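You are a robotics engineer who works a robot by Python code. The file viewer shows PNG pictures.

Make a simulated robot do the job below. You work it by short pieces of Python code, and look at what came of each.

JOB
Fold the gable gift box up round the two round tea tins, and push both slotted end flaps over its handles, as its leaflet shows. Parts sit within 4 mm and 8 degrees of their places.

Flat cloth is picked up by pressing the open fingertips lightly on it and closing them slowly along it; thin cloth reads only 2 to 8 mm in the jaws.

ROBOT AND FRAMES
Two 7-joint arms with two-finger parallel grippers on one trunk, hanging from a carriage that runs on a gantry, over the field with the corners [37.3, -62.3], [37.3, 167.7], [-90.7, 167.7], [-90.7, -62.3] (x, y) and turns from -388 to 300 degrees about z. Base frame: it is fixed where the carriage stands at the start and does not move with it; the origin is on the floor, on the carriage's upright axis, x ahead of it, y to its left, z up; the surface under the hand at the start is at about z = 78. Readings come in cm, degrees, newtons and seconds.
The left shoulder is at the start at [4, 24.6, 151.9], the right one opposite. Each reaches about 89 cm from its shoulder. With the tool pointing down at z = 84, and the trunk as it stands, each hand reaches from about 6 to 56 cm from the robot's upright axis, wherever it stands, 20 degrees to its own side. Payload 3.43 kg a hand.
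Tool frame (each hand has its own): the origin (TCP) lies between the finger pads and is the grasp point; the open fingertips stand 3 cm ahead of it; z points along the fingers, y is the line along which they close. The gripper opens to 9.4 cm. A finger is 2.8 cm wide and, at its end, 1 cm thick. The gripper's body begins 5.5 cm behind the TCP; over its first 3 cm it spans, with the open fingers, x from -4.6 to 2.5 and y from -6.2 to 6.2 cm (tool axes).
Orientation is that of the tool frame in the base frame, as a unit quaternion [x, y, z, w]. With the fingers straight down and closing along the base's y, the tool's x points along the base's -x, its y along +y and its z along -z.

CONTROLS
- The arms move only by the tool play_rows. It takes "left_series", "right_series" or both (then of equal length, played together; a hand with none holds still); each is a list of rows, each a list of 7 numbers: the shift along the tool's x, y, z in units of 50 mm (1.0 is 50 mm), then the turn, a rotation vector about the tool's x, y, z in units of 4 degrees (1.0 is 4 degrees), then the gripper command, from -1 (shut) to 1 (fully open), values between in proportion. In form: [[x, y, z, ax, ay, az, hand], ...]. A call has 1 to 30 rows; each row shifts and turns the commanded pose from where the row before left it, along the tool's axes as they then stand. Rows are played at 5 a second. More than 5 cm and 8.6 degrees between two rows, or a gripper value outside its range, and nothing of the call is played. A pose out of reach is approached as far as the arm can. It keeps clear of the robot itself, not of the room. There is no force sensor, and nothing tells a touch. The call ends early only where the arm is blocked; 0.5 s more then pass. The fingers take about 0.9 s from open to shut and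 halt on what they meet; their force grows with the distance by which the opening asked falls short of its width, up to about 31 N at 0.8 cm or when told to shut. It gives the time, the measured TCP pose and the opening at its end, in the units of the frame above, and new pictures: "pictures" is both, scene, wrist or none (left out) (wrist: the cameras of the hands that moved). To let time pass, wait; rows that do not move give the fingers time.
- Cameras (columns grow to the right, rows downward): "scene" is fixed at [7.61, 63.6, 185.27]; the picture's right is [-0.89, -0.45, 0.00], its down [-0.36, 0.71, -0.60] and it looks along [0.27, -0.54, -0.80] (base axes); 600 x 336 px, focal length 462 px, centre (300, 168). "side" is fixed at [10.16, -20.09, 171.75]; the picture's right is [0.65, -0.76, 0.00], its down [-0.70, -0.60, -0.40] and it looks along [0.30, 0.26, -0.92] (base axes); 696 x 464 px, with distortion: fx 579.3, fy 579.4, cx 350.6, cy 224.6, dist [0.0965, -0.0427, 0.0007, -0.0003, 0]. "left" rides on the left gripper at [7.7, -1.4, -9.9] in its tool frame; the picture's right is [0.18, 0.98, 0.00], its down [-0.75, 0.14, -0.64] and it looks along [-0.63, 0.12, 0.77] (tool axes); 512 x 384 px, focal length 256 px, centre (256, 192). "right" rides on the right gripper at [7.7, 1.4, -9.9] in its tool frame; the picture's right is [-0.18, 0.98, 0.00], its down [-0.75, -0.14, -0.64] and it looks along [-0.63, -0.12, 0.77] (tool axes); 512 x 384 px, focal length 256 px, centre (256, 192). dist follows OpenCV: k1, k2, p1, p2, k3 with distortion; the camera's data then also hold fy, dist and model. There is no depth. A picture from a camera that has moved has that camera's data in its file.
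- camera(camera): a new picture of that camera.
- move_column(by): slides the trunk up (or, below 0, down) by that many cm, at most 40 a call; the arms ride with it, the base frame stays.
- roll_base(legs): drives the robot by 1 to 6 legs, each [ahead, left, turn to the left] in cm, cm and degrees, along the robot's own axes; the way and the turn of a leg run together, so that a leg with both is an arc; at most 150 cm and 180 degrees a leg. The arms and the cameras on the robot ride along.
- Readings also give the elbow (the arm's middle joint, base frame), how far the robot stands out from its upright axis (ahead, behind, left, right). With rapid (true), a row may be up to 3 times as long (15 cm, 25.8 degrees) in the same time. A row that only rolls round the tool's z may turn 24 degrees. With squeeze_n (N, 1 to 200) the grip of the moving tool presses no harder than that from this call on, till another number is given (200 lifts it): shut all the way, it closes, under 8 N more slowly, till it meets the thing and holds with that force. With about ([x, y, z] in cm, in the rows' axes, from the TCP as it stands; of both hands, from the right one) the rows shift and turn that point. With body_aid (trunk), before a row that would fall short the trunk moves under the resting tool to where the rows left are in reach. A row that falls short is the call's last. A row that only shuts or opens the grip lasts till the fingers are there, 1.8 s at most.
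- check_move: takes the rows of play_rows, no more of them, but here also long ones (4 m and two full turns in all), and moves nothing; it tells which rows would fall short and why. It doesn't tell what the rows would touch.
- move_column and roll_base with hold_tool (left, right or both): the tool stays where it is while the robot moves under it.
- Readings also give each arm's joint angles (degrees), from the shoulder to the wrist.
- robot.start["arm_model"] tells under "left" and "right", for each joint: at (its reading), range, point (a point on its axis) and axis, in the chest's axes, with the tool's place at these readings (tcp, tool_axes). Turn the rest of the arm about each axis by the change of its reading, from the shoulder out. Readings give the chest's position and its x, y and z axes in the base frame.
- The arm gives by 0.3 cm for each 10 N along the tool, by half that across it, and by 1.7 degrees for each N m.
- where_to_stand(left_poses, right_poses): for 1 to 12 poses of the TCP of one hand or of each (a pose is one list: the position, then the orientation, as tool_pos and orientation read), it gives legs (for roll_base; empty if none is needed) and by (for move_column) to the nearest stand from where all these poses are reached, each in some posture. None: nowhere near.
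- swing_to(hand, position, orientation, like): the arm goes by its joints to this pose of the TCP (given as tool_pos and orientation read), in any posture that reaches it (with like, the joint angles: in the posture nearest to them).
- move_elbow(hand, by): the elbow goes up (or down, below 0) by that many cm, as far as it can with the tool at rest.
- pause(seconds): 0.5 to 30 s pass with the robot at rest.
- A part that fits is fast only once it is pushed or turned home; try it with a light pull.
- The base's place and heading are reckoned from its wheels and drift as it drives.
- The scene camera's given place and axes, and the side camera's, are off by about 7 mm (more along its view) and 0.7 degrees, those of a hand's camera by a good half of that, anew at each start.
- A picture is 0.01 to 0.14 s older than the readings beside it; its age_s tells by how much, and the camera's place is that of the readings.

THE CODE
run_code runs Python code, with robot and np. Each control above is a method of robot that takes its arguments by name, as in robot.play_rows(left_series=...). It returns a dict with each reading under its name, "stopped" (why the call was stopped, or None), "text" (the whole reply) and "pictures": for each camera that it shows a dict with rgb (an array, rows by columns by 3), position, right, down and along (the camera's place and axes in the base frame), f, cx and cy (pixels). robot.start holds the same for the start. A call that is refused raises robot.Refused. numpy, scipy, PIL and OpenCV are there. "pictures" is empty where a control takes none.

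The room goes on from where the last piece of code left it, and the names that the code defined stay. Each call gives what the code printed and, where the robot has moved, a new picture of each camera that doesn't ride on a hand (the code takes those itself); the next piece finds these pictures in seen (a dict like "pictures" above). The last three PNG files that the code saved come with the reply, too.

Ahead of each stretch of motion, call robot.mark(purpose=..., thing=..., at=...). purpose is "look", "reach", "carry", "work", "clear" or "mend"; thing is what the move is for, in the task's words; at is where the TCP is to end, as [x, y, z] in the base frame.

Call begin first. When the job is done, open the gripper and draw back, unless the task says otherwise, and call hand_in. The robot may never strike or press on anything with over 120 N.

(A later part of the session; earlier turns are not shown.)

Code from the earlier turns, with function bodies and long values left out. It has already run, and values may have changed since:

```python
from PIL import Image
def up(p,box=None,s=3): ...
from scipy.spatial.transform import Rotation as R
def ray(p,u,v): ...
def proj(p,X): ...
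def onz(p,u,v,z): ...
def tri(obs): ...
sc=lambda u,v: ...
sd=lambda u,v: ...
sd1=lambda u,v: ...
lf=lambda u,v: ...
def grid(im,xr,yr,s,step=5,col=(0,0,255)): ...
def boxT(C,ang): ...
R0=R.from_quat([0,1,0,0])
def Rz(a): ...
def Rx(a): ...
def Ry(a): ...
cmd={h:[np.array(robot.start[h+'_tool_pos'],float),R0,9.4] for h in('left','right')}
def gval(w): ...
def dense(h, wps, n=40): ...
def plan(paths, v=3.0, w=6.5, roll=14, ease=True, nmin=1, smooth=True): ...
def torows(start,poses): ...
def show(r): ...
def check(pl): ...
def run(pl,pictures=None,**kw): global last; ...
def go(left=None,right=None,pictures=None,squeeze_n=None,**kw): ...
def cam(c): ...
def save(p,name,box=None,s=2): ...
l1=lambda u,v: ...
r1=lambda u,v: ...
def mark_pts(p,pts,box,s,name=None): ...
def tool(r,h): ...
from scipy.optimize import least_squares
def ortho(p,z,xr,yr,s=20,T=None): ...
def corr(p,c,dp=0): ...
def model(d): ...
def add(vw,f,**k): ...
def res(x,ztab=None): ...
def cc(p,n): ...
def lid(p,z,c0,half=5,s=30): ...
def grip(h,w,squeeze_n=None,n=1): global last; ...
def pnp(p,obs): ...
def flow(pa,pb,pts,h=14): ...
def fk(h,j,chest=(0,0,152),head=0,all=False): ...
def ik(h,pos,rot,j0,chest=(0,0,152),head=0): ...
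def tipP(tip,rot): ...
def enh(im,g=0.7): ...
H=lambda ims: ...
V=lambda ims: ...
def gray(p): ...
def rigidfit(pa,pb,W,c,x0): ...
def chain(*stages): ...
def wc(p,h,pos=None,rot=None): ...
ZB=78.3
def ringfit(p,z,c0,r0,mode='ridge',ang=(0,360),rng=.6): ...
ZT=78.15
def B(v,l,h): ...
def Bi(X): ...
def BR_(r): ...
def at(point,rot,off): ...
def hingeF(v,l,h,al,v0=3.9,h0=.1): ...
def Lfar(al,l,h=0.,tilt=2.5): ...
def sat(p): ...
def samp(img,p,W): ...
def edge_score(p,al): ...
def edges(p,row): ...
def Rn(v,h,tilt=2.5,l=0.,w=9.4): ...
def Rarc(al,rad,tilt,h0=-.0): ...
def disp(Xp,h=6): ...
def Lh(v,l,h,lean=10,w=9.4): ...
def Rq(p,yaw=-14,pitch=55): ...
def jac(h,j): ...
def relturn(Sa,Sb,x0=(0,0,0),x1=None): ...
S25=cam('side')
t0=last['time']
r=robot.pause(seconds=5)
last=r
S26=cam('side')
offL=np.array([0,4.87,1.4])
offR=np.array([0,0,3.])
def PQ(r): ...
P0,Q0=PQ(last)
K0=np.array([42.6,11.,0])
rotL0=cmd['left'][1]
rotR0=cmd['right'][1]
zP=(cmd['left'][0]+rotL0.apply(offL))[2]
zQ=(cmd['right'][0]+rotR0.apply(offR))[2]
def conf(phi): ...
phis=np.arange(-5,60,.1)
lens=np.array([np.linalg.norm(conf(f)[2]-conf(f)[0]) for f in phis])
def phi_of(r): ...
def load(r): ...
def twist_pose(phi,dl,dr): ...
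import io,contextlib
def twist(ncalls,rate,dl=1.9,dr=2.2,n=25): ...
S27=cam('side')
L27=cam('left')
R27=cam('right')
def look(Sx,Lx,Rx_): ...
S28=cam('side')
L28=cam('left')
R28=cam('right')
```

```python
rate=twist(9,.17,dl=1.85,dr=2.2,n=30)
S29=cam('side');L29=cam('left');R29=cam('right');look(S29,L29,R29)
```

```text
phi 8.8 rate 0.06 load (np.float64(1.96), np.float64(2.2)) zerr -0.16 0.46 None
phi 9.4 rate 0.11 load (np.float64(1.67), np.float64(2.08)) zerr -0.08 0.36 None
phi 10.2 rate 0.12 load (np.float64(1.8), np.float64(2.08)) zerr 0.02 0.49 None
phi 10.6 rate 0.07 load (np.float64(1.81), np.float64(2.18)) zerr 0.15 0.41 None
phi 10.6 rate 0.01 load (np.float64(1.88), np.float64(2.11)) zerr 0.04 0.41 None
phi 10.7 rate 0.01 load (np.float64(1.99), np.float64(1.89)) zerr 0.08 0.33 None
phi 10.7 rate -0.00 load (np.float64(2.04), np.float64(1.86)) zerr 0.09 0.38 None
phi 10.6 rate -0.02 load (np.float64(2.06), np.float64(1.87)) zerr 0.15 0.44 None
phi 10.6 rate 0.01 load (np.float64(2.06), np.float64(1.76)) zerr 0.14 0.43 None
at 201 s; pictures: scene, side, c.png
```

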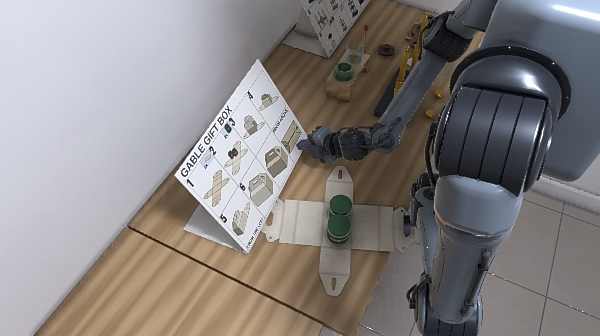

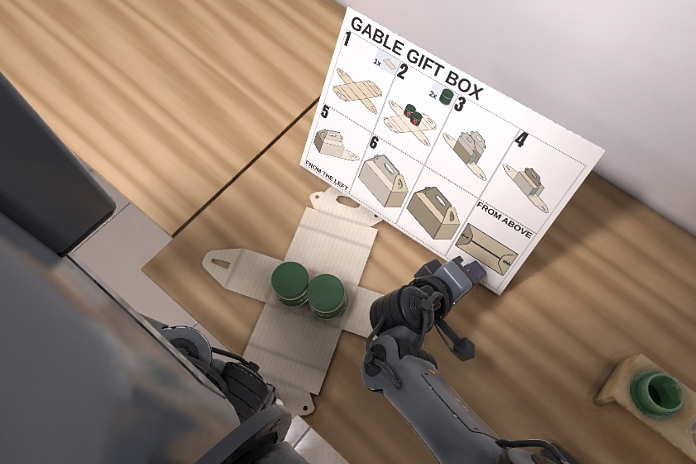

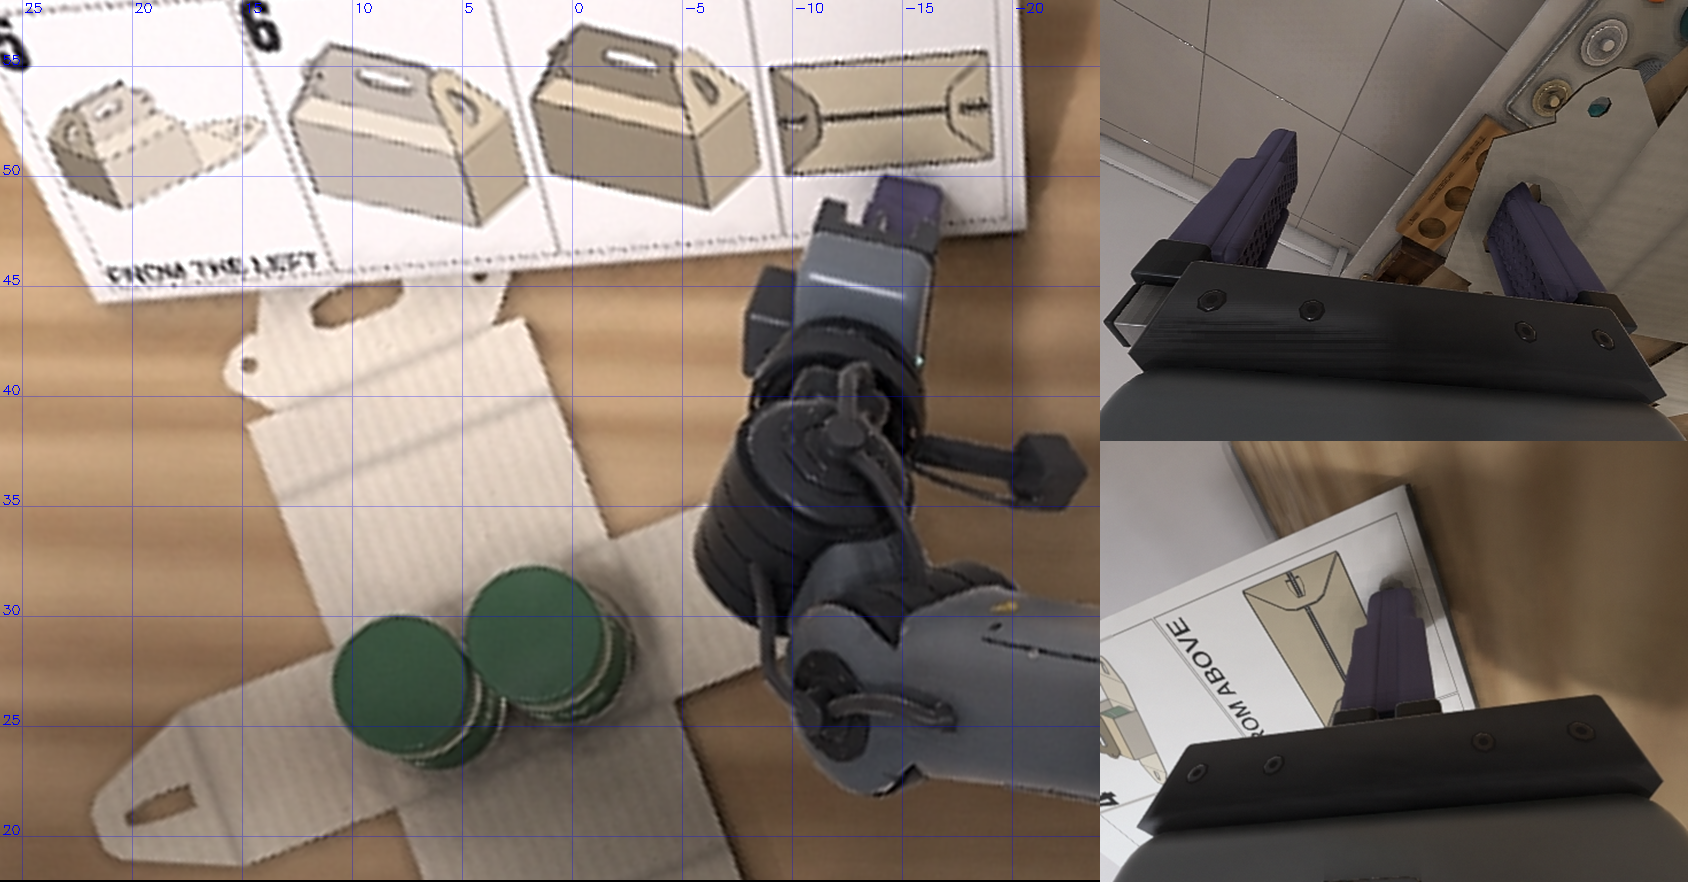

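```python
obs=[]
for h,off in(('left',offL),('right',offR)):
    p,q=tool(last,h);obs.append((h,last[h+'_joint angles'],p-cmd[h][0],np.degrees((q*cmd[h][1].inv()).as_rotvec()),off))
obs+=[('left',[-9.3,5.8,-71.2,80.5,-4.5,-69.6,11.7],[1.57,-.45,.09],[-.7,-1.7,-1.],offL),('right',[23.1,20.6,-102.0,67.3,55.5,-51.1,-20.6],[-1.81,.69,.26],[.7,.5,1.2],offR),
('right',[23.2,-11.7,-2.0,43.3,-33.8,-62.1,-48.1],[-.76,.26,-.09],[0,1.7,.6],np.array([1.4,-3.9,3])),('right',[-1.5,26.8,-72.2,96.3,-15.7,-68.6,-28.3],[.85,.27,.33],[.7,-1.1,-.5],np.array([0,-2.8,3])),
('left',[12.3,-8.0,-12.1,57.4,10.1,-69.7,31.9],[-.15,.4,-.03],[.5,.5,.1],np.array([0,4.87,3]))]
Js=[(jac(h,j),fk(h,j)[1].apply(off)/100) for h,j,_,_,off in obs]
J0=[jac(h,robot.start[h+'_joint angles']) for h in('left','right')]
def f(x):
    c=np.exp(x[:7]);F=x[7:].reshape(-1,3);r=[]
    for (J,off),o,Fi in zip(Js,obs,F):
        d=J@(c*(J.T@np.r_[Fi,np.cross(off,Fi)]));r+=list((d[:3]*100-o[2])/.12)+list((np.degrees(d[3:])-o[3])/.15)
    r+=list((F[0]+F[1])[:2]/3)+list((F[2]+F[3])[:2]/3)
    r.append((np.mean([(J[2]**2*c).sum() for J in J0])*100-.03)/.001);r+=list((x[:7]-np.log([.0007,.0007,.001,.001,.003,.003,.005]))/1.5)
    return np.array(r)
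s=least_squares(f,np.r_[np.log([.0007,.0007,.001,.001,.003,.003,.005]),np.zeros(3*len(obs))]);cJ=np.exp(s.x[:7])
print(s.cost,1/cJ);print(s.x[7:].reshape(-1,3));print([[(J[k]**2*cJ).sum()*100 for k in range(3)] for J in J0],[[np.degrees((J[k]**2*cJ).sum()) for k in(3,4,5)] for J in J0])
print(obs[:2])
xr=(38,50);yr=(-1,18)
Image.fromarray(H([grid(ortho(cc(q,n),78.3,xr,yr,46),xr,yr,46,step=1) for q,n in ((S29,'side'),(seen['scene'],'scene'))])).save('c.png')
```

```text
78.2254171077817 [ 1533.21 28154.34   876.77   894.88   229.83   565.59    35.43]
[[ 43.98 -28.32 -36.26]
 [-46.22  29.21  47.58]
 [ 34.09 -18.8  -18.31]
 [-38.42  18.06  30.8 ]
 [-85.73 -36.97 100.46]
 [ 15.82  15.51  -2.01]
 [  0.8   24.82  -6.36]]
[[np.float64(0.021427038475015224), np.float64(0.009975042867732022), np.float64(0.03379852418805799)], [np.float64(0.02564708584526943), np.float64(0.017074514746940682), np.float64(0.02642779067429367)]] [[np.float64(0.03843783417535462), np.float64(0.19042428906500486), np.float64(1.9076274868405634)], [np.float64(0.01886288142302144), np.float64(0.19341253493738825), np.float64(1.9242141937204527)]]
[('left', [-9.9, 12.0, -70.2, 86.1, -8.7, -69.9, 7.9], array([ 2.08, -0.26,  0.14]), array([-0.79, -2.17, -1.19]), array([0.  , 4.87, 1.4 ])), ('right', [25.4, 20.1, -98.4, 63.7, 46.9, -48.1, -15.7], array([-1.48,  1.13,  0.43]), array([1.49, 0.12, 1.68]), array([0., 0., 3.]))]
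at 201 s; pictures: c.png
```

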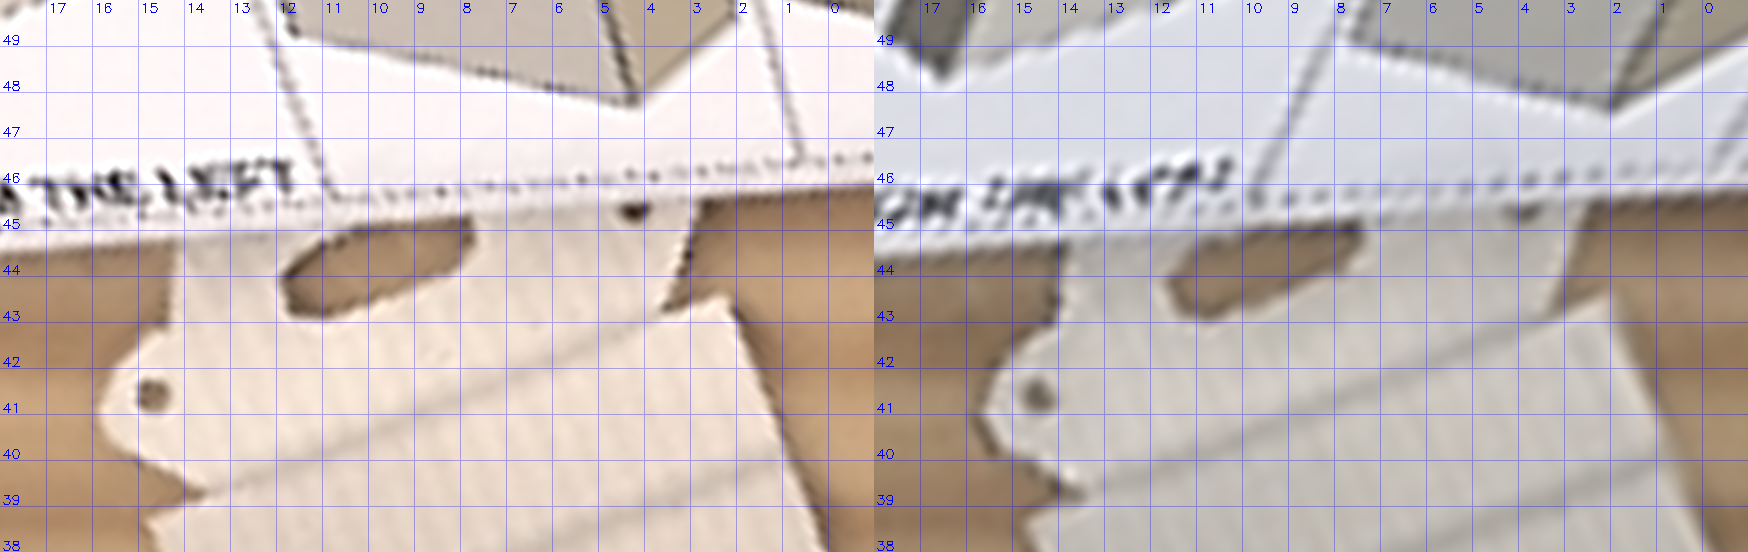

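```python
def twist2(ncalls,rate,dl,dr,n=30,stop_slow=True):
    global fe
    for i in range(ncalls):
        t0=last['time'];f0=fe
        a,b=twist_pose(f0+rate*n/5,dl,dr)
        pl=plan({'left':[a],'right':[b]},nmin=n,ease=False)
        with contextlib.redirect_stdout(io.StringIO()): r=run(pl)
        fe=phi_of(r);ld=load(r);new=(fe-f0)/(r['time']-t0)
        print('phi %.1f rate %.2f load'%(fe,new),ld,r['stopped'])
        if r['stopped'] or sum(ld)<.5*(dl+dr) or (stop_slow and new<.02 and rate<.05): break
        rate=float(np.clip(.5*rate+.5*new,0,.8))
    return rate
fe=10.65
rate=twist2(2,0.06,2.45,2.75)
S30=cam('side');L30=cam('left');R30=cam('right');look(S30,L30,R30);show(last)
```

```text
phi 9.9 rate -0.15 load (np.float64(2.68), np.float64(2.73)) stopped in row 24 (right hand): the arm was blocked; the commanded pose is now the measured one
left [ 5.54 -4.58 80.73] err [ 2.66 -0.48  0.3 ] rot err [-1.3 -3.  -1.7] w 9.39 j [-9.2, 12.8, -71.7, 86.9, -8.1, -69.5, 7.9]
right [ 45.39 -14.82  82.48] err [-2.38  1.54  0.37] rot err [1.8 0.6 2.4] w 0.0 j [25.2, 20.6, -98.0, 64.6, 46.5, -47.6, -16.1]
t 206.5 stopped stopped in row 24 (right hand): the arm was blocked; the commanded pose is now the measured one chest [-0.0, 0.06, 146.96]
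at 206 s; pictures: scene, side, c.png
```

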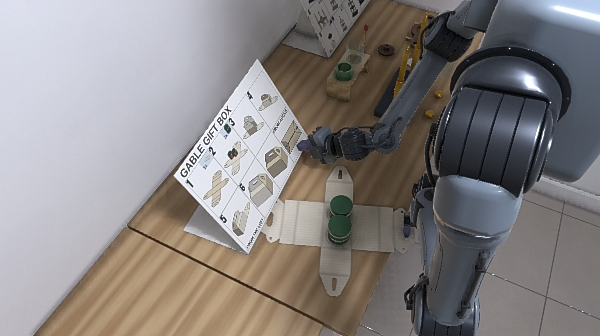

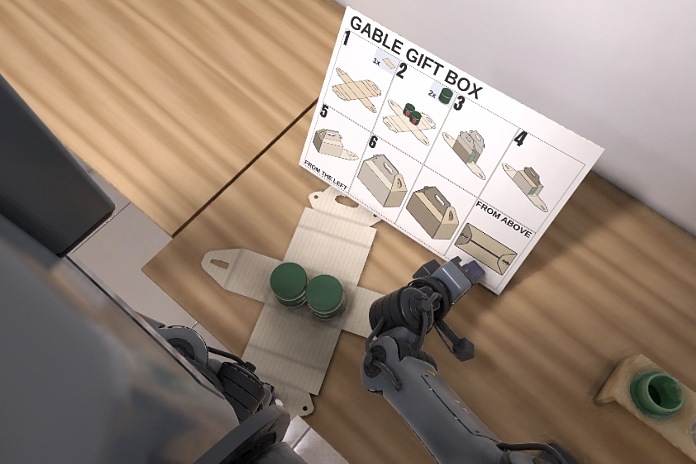

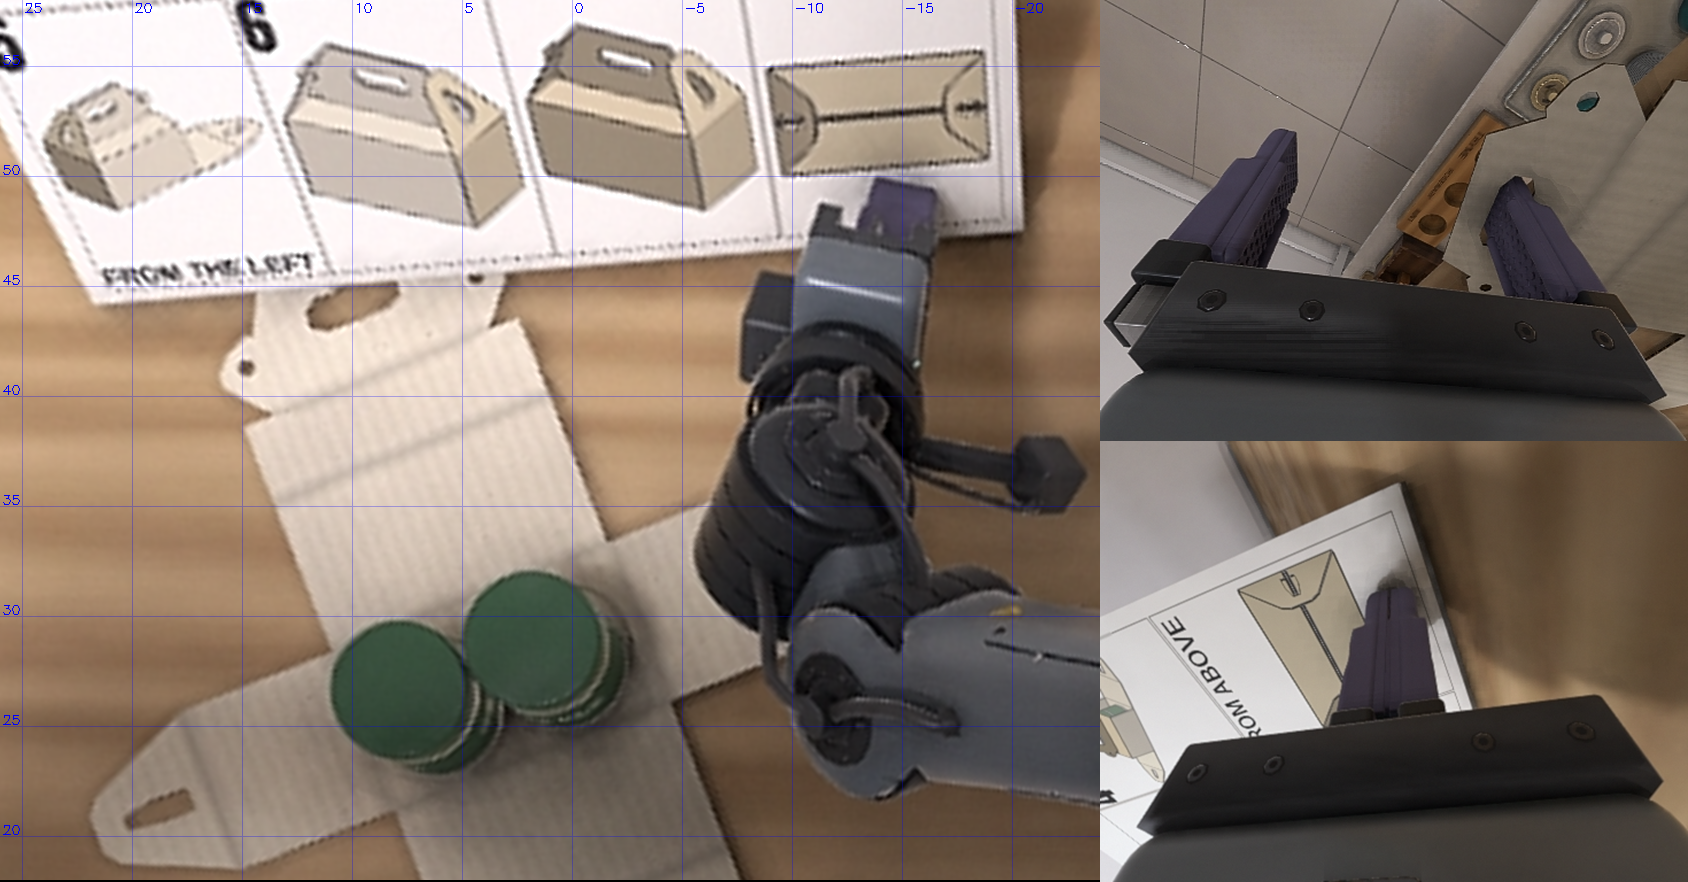

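```python
import time
for h in('left','right'):
    p,q=tool(last,h);cmd[h][0]=p;cmd[h][1]=q
w0=time.time();r=robot.pause(seconds=2);last=r;show(r);print('wall',time.time()-w0)
S31=cam('side')
KK=np.array([45.5,4.2,0.])
WL=np.array([np.array([44.3,21.3,78.5])+Rz(4.3).apply(np.array([0,-1,0])*a+np.array([.5,0,.866])*b) for a in np.arange(.5,30,.12) for b in np.arange(.3,9,.12)])
WB=np.array([[x,y,78.3] for x in np.arange(32,45.4,.06) for y in np.arange(0,17,.06) if x<44.1+(21.3-y)*.075-.35 and x>32.5+(y>9)*0])
np.set_printoptions(precision=3)
for Sa in (S30,S31):
    a,b=relturn(S29,Sa,(-.05,0.2,.01),(-.05,.2,.2));print(a,b,a-b)
np.set_printoptions(precision=2)
```

```text
left [ 5.58 -4.61 80.71] err [ 0.04 -0.03 -0.02] rot err [-0.   0.2  0.4] w 9.39 j [-9.3, 12.6, -71.3, 86.7, -8.2, -69.5, 7.9]
right [ 45.36 -14.78  82.46] err [-0.03  0.04 -0.02] rot err [-0.   0.  -0.1] w 0.0 j [25.1, 20.4, -97.9, 64.3, 46.5, -47.7, -16.1]
t 208.5 stopped None chest [-0.0, 0.05, 147.0]
wall 2.75244140625
[-0.047  0.166  0.064  0.983] [-0.077  0.174  0.202  0.949] [ 0.03  -0.007 -0.138  0.034]
[-0.055  0.246 -0.085  0.984] [-0.041  0.263  0.394  0.915] [-0.014 -0.017 -0.478  0.07 ]
at 209 s; pictures: scene, side
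```

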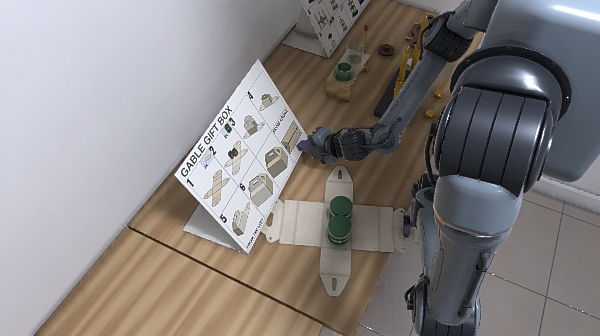

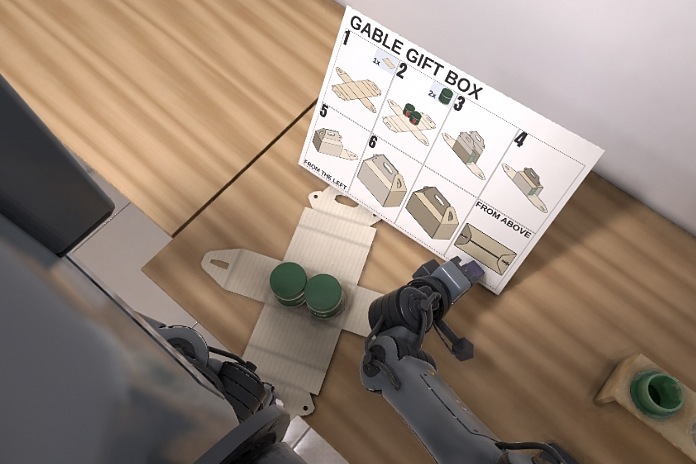

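```python
s31=cc(S31,'side');C31=seen['scene'];c31=cc(C31,'scene')
xr=(5,55);yr=(-24,26)
Image.fromarray(H([grid(ortho(q,78.3,xr,yr,18),xr,yr,18,step=2) for q in(s31,c31)])).save('o.png')
def boardR(sa,phi=15):
    upb=np.array([.498,0,.867]);zt=-np.cos(np.radians(phi))*np.array([0,1,0])-np.sin(np.radians(phi))*upb
    xt=np.cos(np.radians(phi))*upb-np.sin(np.radians(phi))*np.array([0,1,0]);return Rz(sa)*R.from_matrix(np.c_[xt,np.cross(zt,xt),zt])
def Rh_(hole,ba,h=-1.6,dv=-.3,lean=10):
    rot=Rz(ba)*Ry(lean)*Rz(90)*R0;return [at(np.array([hole[0],hole[1],ZT+h])+Rz(ba).apply([dv,0,0]),rot,[0,-5.35,3]),rot,9.4]
for ch,hd in [((8,0,143),0),((3,0,143),-20),((0,0,140),-20),((12,0,147),0),((6,0,147),-15)]:
    print(ch,hd)
    for n,h,p,r in [('G0','left',np.array([48,21.8,84.8]),boardR(4.3)),('G0 pre','left',np.array([48,27,86]),boardR(4.3)),('G1','left',np.array([44,20.8,84.8]),boardR(-3)),('Ghome','left',np.array([59,25.5,85]),boardR(-2)),('P0','right',*Rh_((9.7,-1.2),21)[:2]),('P1','right',*Rh_((9.5,-16),42)[:2])]:
        best=min((ik(h,p,r,np.array(j0,float),ch,hd) for j0 in ([20,30,-40,60,-40,-30,90],[20,30,-40,60,-40,-30,-90],[0,20,-60,80,-20,-70,0])),key=lambda a:a[1]);print('  ',n,best[0].round(0),round(best[1],2))
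```

```text
(8, 0, 143) 0
   G0 [  39.   34. -109.   41.   23.   74.  -97.] 0.0
   G0 pre [  40.   39. -103.   41.    0.   79. -117.] 0.0
   G1 [  42.   36. -117.   48.   22.   73. -102.] 0.0
   Ghome [  45.   20. -107.   10.   -0.   88. -111.] 12.03
   P0 [ -7.  24. -83. 100. -27. -79.  -1.] 0.0
   P1 [-16.  48. -77. 111.   0. -70. -51.] 0.0
(3, 0, 143) -20
   G0 [  19.   51.  -78.   49.    4.   73. -116.] 0.0
   G0 pre [  18.   53.  -77.   45.    7.   79. -114.] 0.0
   G1 [  22.   53.  -87.   54.    4.   73. -120.] 0.0
   Ghome [  34.   35.  -89.   10.   -0.   92. -113.] 9.35
   P0 [ -7.  19. -72.  97. -37. -84. -21.] 0.0
   P1 [-15.  38. -55. 108. -35. -77. -57.] 0.0
(0, 0, 140) -20
   G0 [  23.   54.  -78.   52.    0.   72. -116.] 0.0
   G0 pre [  22.   57.  -78.   49.    3.   79. -113.] 0.0
   G1 [  29.   54. -100.   54.   31.   72.  -95.] 0.0
   Ghome [  38.   36.  -90.   10.   -0.   93. -110.] 9.03
   P0 [-12.  18. -68. 103. -14. -90. -48.] 0.0
   P1 [-23.  30. -40. 113. -35. -84. -69.] 0.0
(12, 0, 147) 0
   G0 [  33.   31. -101.   36.    2.   76. -119.] 0.0
   G0 pre [  33.   34. -101.   33.    5.   82. -118.] 0.0
   G1 [  34.   32. -115.   39.   26.   75. -102.] 0.0
   Ghome [  40.   20. -106.   10.   -0.   86. -115.] 12.87
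   P0 [ -4.  22. -94.  91. -12. -72.  -6.] 0.0
   P1 [-19.  43. -80. 102.  13. -63. -60.] 0.0
(6, 0, 147) -15
   G0 [  27.    5.   93.   33.    3. -111.   56.] 0.0
   G0 pre [  22.   41.  -84.   28.    5.   86. -117.] 0.01
   G1 [  25.   42.  -93.   41.    7.   77. -119.] 0.0
   Ghome [  34.   30.  -93.   10.   -0.   87. -116.] 13.63
   P0 [ -2.  20. -84.  90. -30. -75. -13.] 0.0
   P1 [  3.  42. -84. 101. -30. -66. -36.] 0.0
at 209 s; pictures: o.png
```

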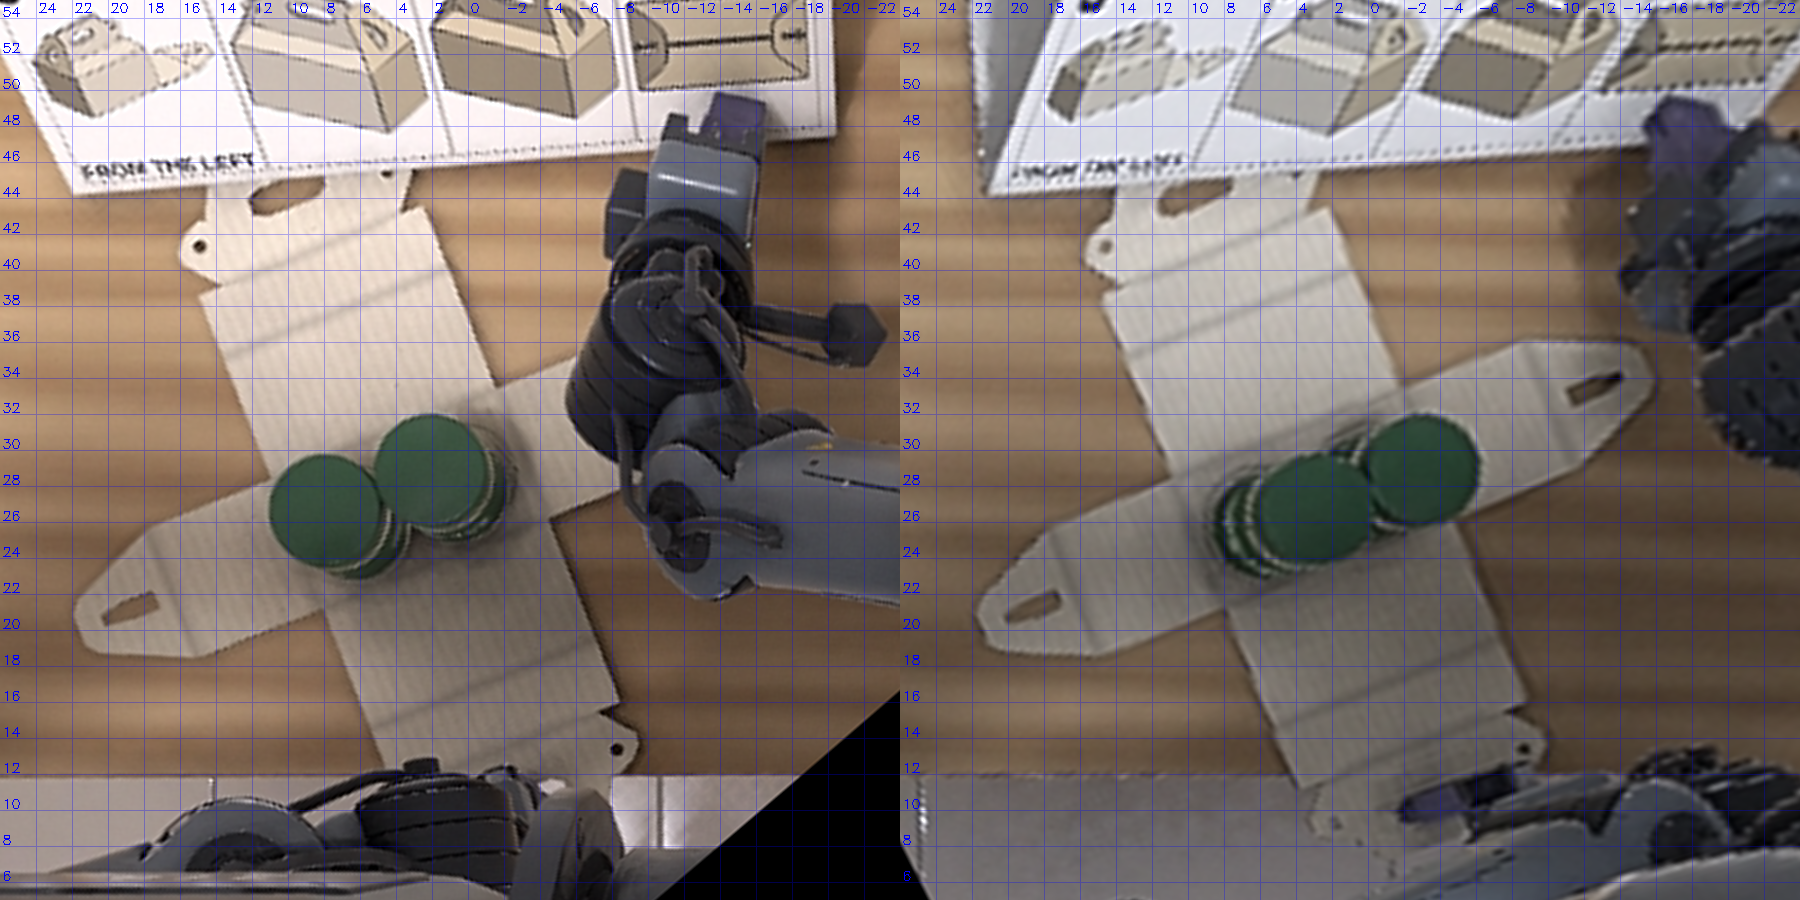

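```python
L31=cam('left');l31=wc(L31,'left')
BA=21.0;BC=np.array([26.9,5.0-1.2])
# blank pose from the side picture: base corners
pts=np.array([[28.4,11.1],[21.2,8.0],[33.5,-1.6],[26.2,-4.6]]);BC=pts.mean(0);print(BC,np.degrees(np.arctan2(*((pts[2]+pts[3]-pts[0]-pts[1])[::-1])))+90)
BA=21.7;hole=B(-18.2,0,0);print('hole',hole,'left finger',PQ(last)[0])
def Lq(p,yaw=22,pitch=55):
    rot=Rz(yaw)*Ry(-pitch)*Rz(-90)*R0;return [at(p,rot,[0,0,3]),rot,0]
robot.mark(purpose='mend',thing='free the far handle from the leaflet stand',at=list(Lq((44.3,16.6,80.9))[0]))
lp,lr=cmd['left'][:2];rp=cmd['right'][0]
pl=chain(({'left':[(lp-3.2*lr.apply([0,0,1]),None)],'right':[(rp+[-2,.3,1.2],None)]},dict(v=1.2,ease=False)),
 ({'left':[((8,4,89),Rz(-70)*R0),((19,16,90),Ry(-20)*Rz(-72)*R0,4),((33,16,88),Rz(15)*Ry(-45)*Rz(-90)*R0,0),Lq((43.8,16.4,80.9))],
   'right':[((36,-16,87),Rz(-8)*Ry(-45)*Rz(90)*R0,2),((22,-17,89),Ry(-20)*Rz(98)*R0,7),(Rh_(hole[:2]+[2,-6],BA,6,0,4)),Rh_(hole,BA,1.5,.15)]},dict(v=3)))
print(len(pl['left']));check(pl);run(pl)
S32=cam('side');L32=cam('left');R32=cam('right')
r32=wc(R32,'right');xr=(-24,-8);yr=(-9,9)
Image.fromarray(H([grid(ortho(r32,ZB,xr,yr,45,boxT(BC,BA)),xr,yr,45,step=1),np.array(up(L32,None,1.8))])).save('o.png')
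```

```text
[27.32  3.23] 21.762353064648593
hole [10.41 -3.5  78.15] left finger [10.   -3.19 78.67]
22
every row is in reach
left [41.2  15.78 82.3 ] err [-0.32  0.3  -0.32] rot err [0.3 0.3 0.7] w 0.0 j [38.7, 16.9, -125.1, 68.5, 37.8, -74.7, 16.5]
right [ 6.46 -5.03 83.45] err [ 0.32  0.17 -0.08] rot err [-0.  -0.3 -0.2] w 9.39 j [-12.9, 21.9, -60.3, 98.7, -31.9, -79.4, -17.6]
t 216.6 stopped None chest [-0.1, 0.02, 147.09]
at 217 s; pictures: scene, side, o.png
```

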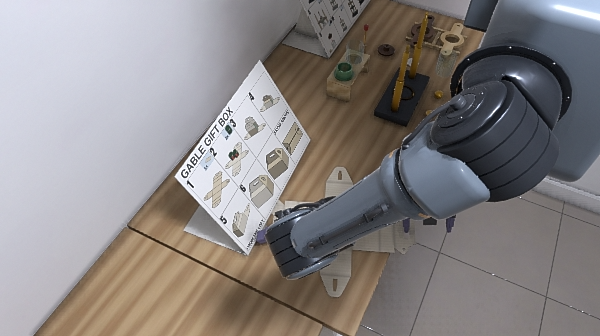

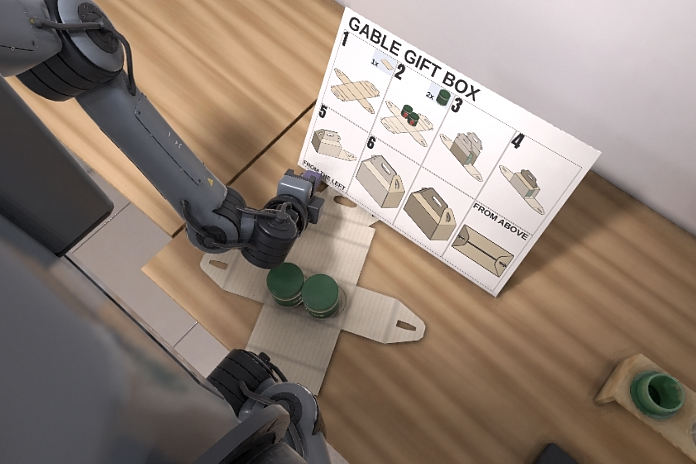

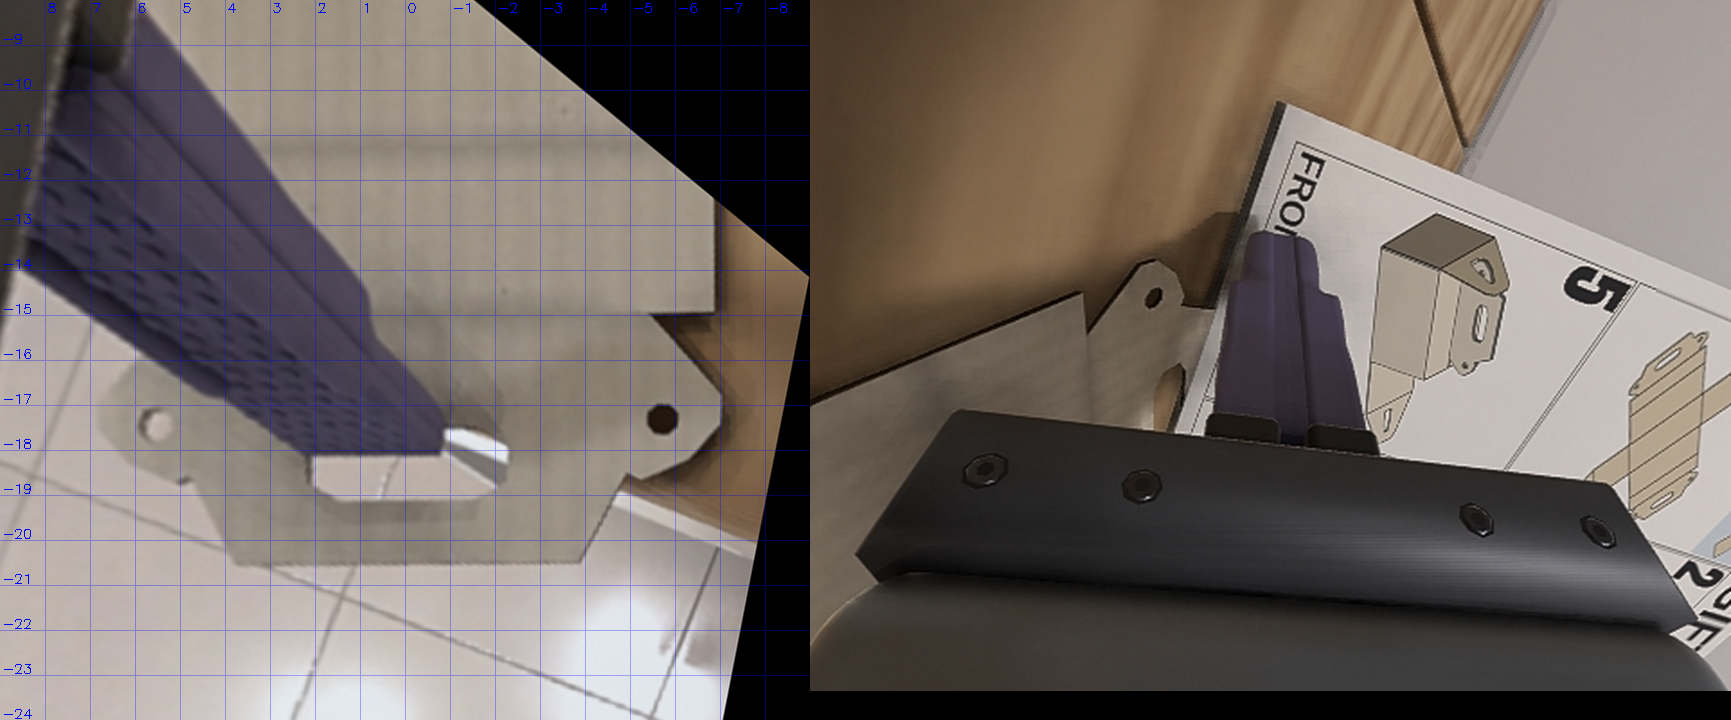

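```python
def fix(h,dp,dr): cmd[h][0]=cmd[h][0]+dp;cmd[h][1]=R.from_rotvec(np.radians(dr))*cmd[h][1]
fix('left',np.array([-.25,.25,-.25]),[.25,.2,.6])
hole=B(-18.33,0.05,0)
run({'right':[Rh_(hole,BA,1.0,.15),Rh_(hole,BA,.3,.04),Rh_(hole,BA,-.5,-.1),Rh_(hole,BA,-1.3,-.25),Rh_(hole,BA,-1.6,-.35),Rh_(hole,BA,-1.6,-.55)],'left':[Lq((43.7+.3*i,16.55+.05*i,80.75+.02*i)) for i in range(1,7)]})
offH=np.array([0,-4.87,1.4]);offQ=np.array([0,0,3.])
def PQ(r):
    p,q=tool(r,'right');Pp=p+q.apply(offH);p,q=tool(r,'left');return Pp,p+q.apply(offQ)
P0=cmd['right'][0]+cmd['right'][1].apply(offH);Q0=cmd['left'][0]+cmd['left'][1].apply(offQ);K0=np.array([45.5,4.4,0]);rotH0=cmd['right'][1];rotQ0=cmd['left'][1]
zP,zQ=P0[2],Q0[2]-.4
def conf(phi):
    a=Rz(.7*phi).apply((K0-P0)*[1,1,0]);Pp=np.array([P0[0]-.035*phi,K0[1]-a[1],0]);K=Pp+a
    return Pp,K,K+Rz(-.3*phi).apply((Q0-K0)*[1,1,0])
phis=np.arange(-10,60,.1);lens=np.array([np.linalg.norm(conf(f)[2]-conf(f)[0]) for f in phis])
def load(r):
    a,b=PQ(r);u=(b-a)*[1,1,0];u/=np.linalg.norm(u)
    return round((np.array(r['right_tool_pos'])-cmd['right'][0])@u,2),round(-(np.array(r['left_tool_pos'])-cmd['left'][0])@u,2)
def twist_pose(phi,dh,dq):
    Pp,K,Q=conf(phi);u=(Q-Pp)/np.linalg.norm(Q-Pp);rh=Rz(.7*phi)*rotH0
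    return [at(Q+dq*u+[0,0,zQ],rotQ0,offQ),rotQ0,0],[at(Pp-dh*u+[0,0,zP],rh,offH),rh,9.4]
def stretch(phi,dh,dq,n):
    a,b=twist_pose(phi,dh,dq);pl=plan({'left':[a],'right':[b]},nmin=n,ease=False)
    with contextlib.redirect_stdout(io.StringIO()) as o: r=run(pl)
    if r['stopped']:
        print(r['stopped'])
        for h in('left','right'):
            p,q=tool(r,h);cmd[h][0]=p;cmd[h][1]=q
    print('t',r['time'],'phi %.1f'%phi_of(r),'load',load(r));return r
S32=cam('side')
r=stretch(.3,1.5,1.6,20);show(r)
def look(Sx,Lx,Rx_,xr=(30,56),yr=(-8,26)):
    Image.fromarray(H([grid(ortho(cc(Sx,'side'),78.3,xr,yr,33),xr,yr,33,step=2),V([np.array(up(q,None,1.15)) for q in(Lx,Rx_)])])).save('c.png')
S33=cam('side');L33=cam('left');R33=cam('right');look(S33,L33,R33)
```

```text
left [42.91 15.93 82.59] err [-0.31  0.   -0.  ] rot err [-0.1  0.3 -0. ] w 0.0 j [39.0, 17.6, -123.0, 67.5, 36.1, -71.9, 16.2]
right [ 5.79 -5.28 80.4 ] err [ 0.44  0.18 -0.03] rot err [-0.2 -0.1 -0.5] w 9.39 j [-9.3, 22.0, -65.7, 92.6, -28.0, -74.1, -17.1]
t 219.6 stopped None chest [-0.11, 0.04, 147.09]
t 223.9 phi -2.0 load (np.float64(1.93), np.float64(1.5))
left [43.27 16.   82.22] err [-1.32 -0.73  0.03] rot err [-0.8  0.8 -1.3] w 0.0 j [38.9, 18.3, -122.3, 67.8, 35.4, -69.9, 16.0]
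right [ 5.72 -5.39 80.66] err [1.67 0.97 0.23] rot err [ 0.8 -1.4 -0.8] w 9.4 j [-8.3, 24.0, -68.4, 94.4, -25.7, -72.9, -16.6]
t 223.9 stopped None chest [0.01, 0.04, 146.94]
at 224 s; pictures: scene, side, c.png
```

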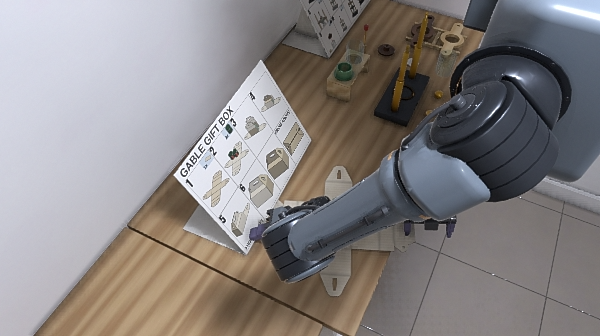

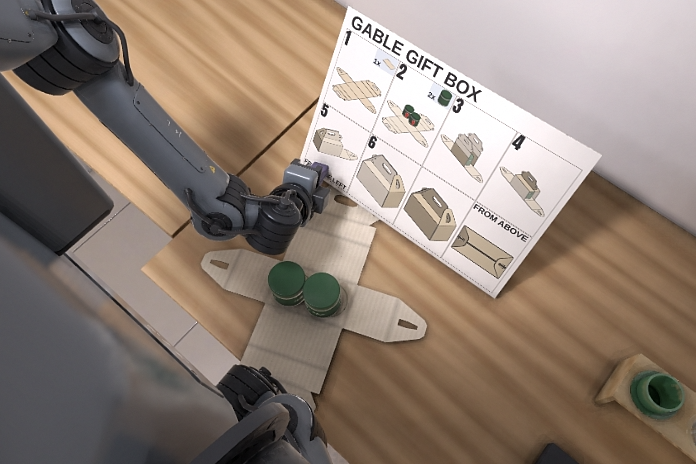

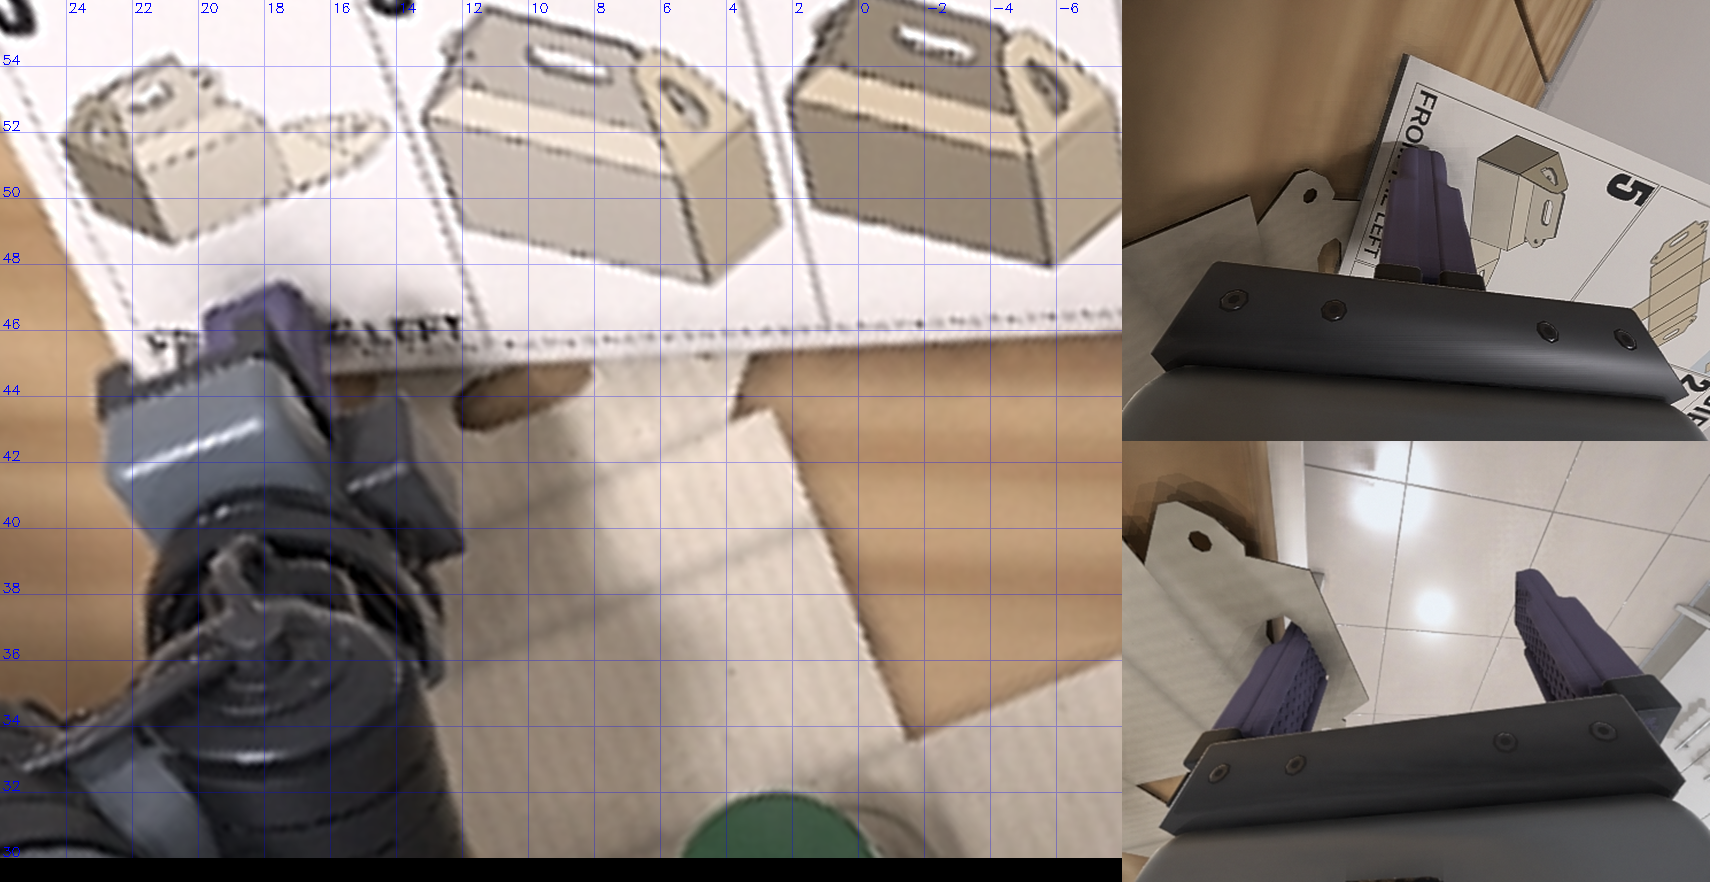

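```python
fe=-1.8;rate=.15
def loop(n,dh=2.1,dq=1.7,cap=.8):
    global fe,rate
    for i in range(n):
        t0=last['time'];r=stretch(fe+rate*6,dh,dq,30)
        if r['stopped']: break
        fm=phi_of(r);pred=fe+rate*(r['time']-t0);e=fm-pred
        fe=pred+.8*e;rate=float(np.clip(rate+.4*e/6,0,cap))
        if sum(load(r))<.5*(dh+dq): break
loop(5)
S34=cam('side');L34=cam('left');R34=cam('right');look(S34,L34,R34);print(rate)
```

```text
t 233.2 phi -0.3 load (np.float64(2.04), np.float64(1.54))
t 239.6 phi 1.3 load (np.float64(2.1), np.float64(1.47))
t 245.7 phi 2.7 load (np.float64(2.24), np.float64(1.38))
t 251.8 phi 2.8 load (np.float64(2.51), np.float64(1.39))
t 257.9 phi 3.7 load (np.float64(2.27), np.float64(1.44))
0.12720438535441006
at 258 s; pictures: scene, side, c.png
```

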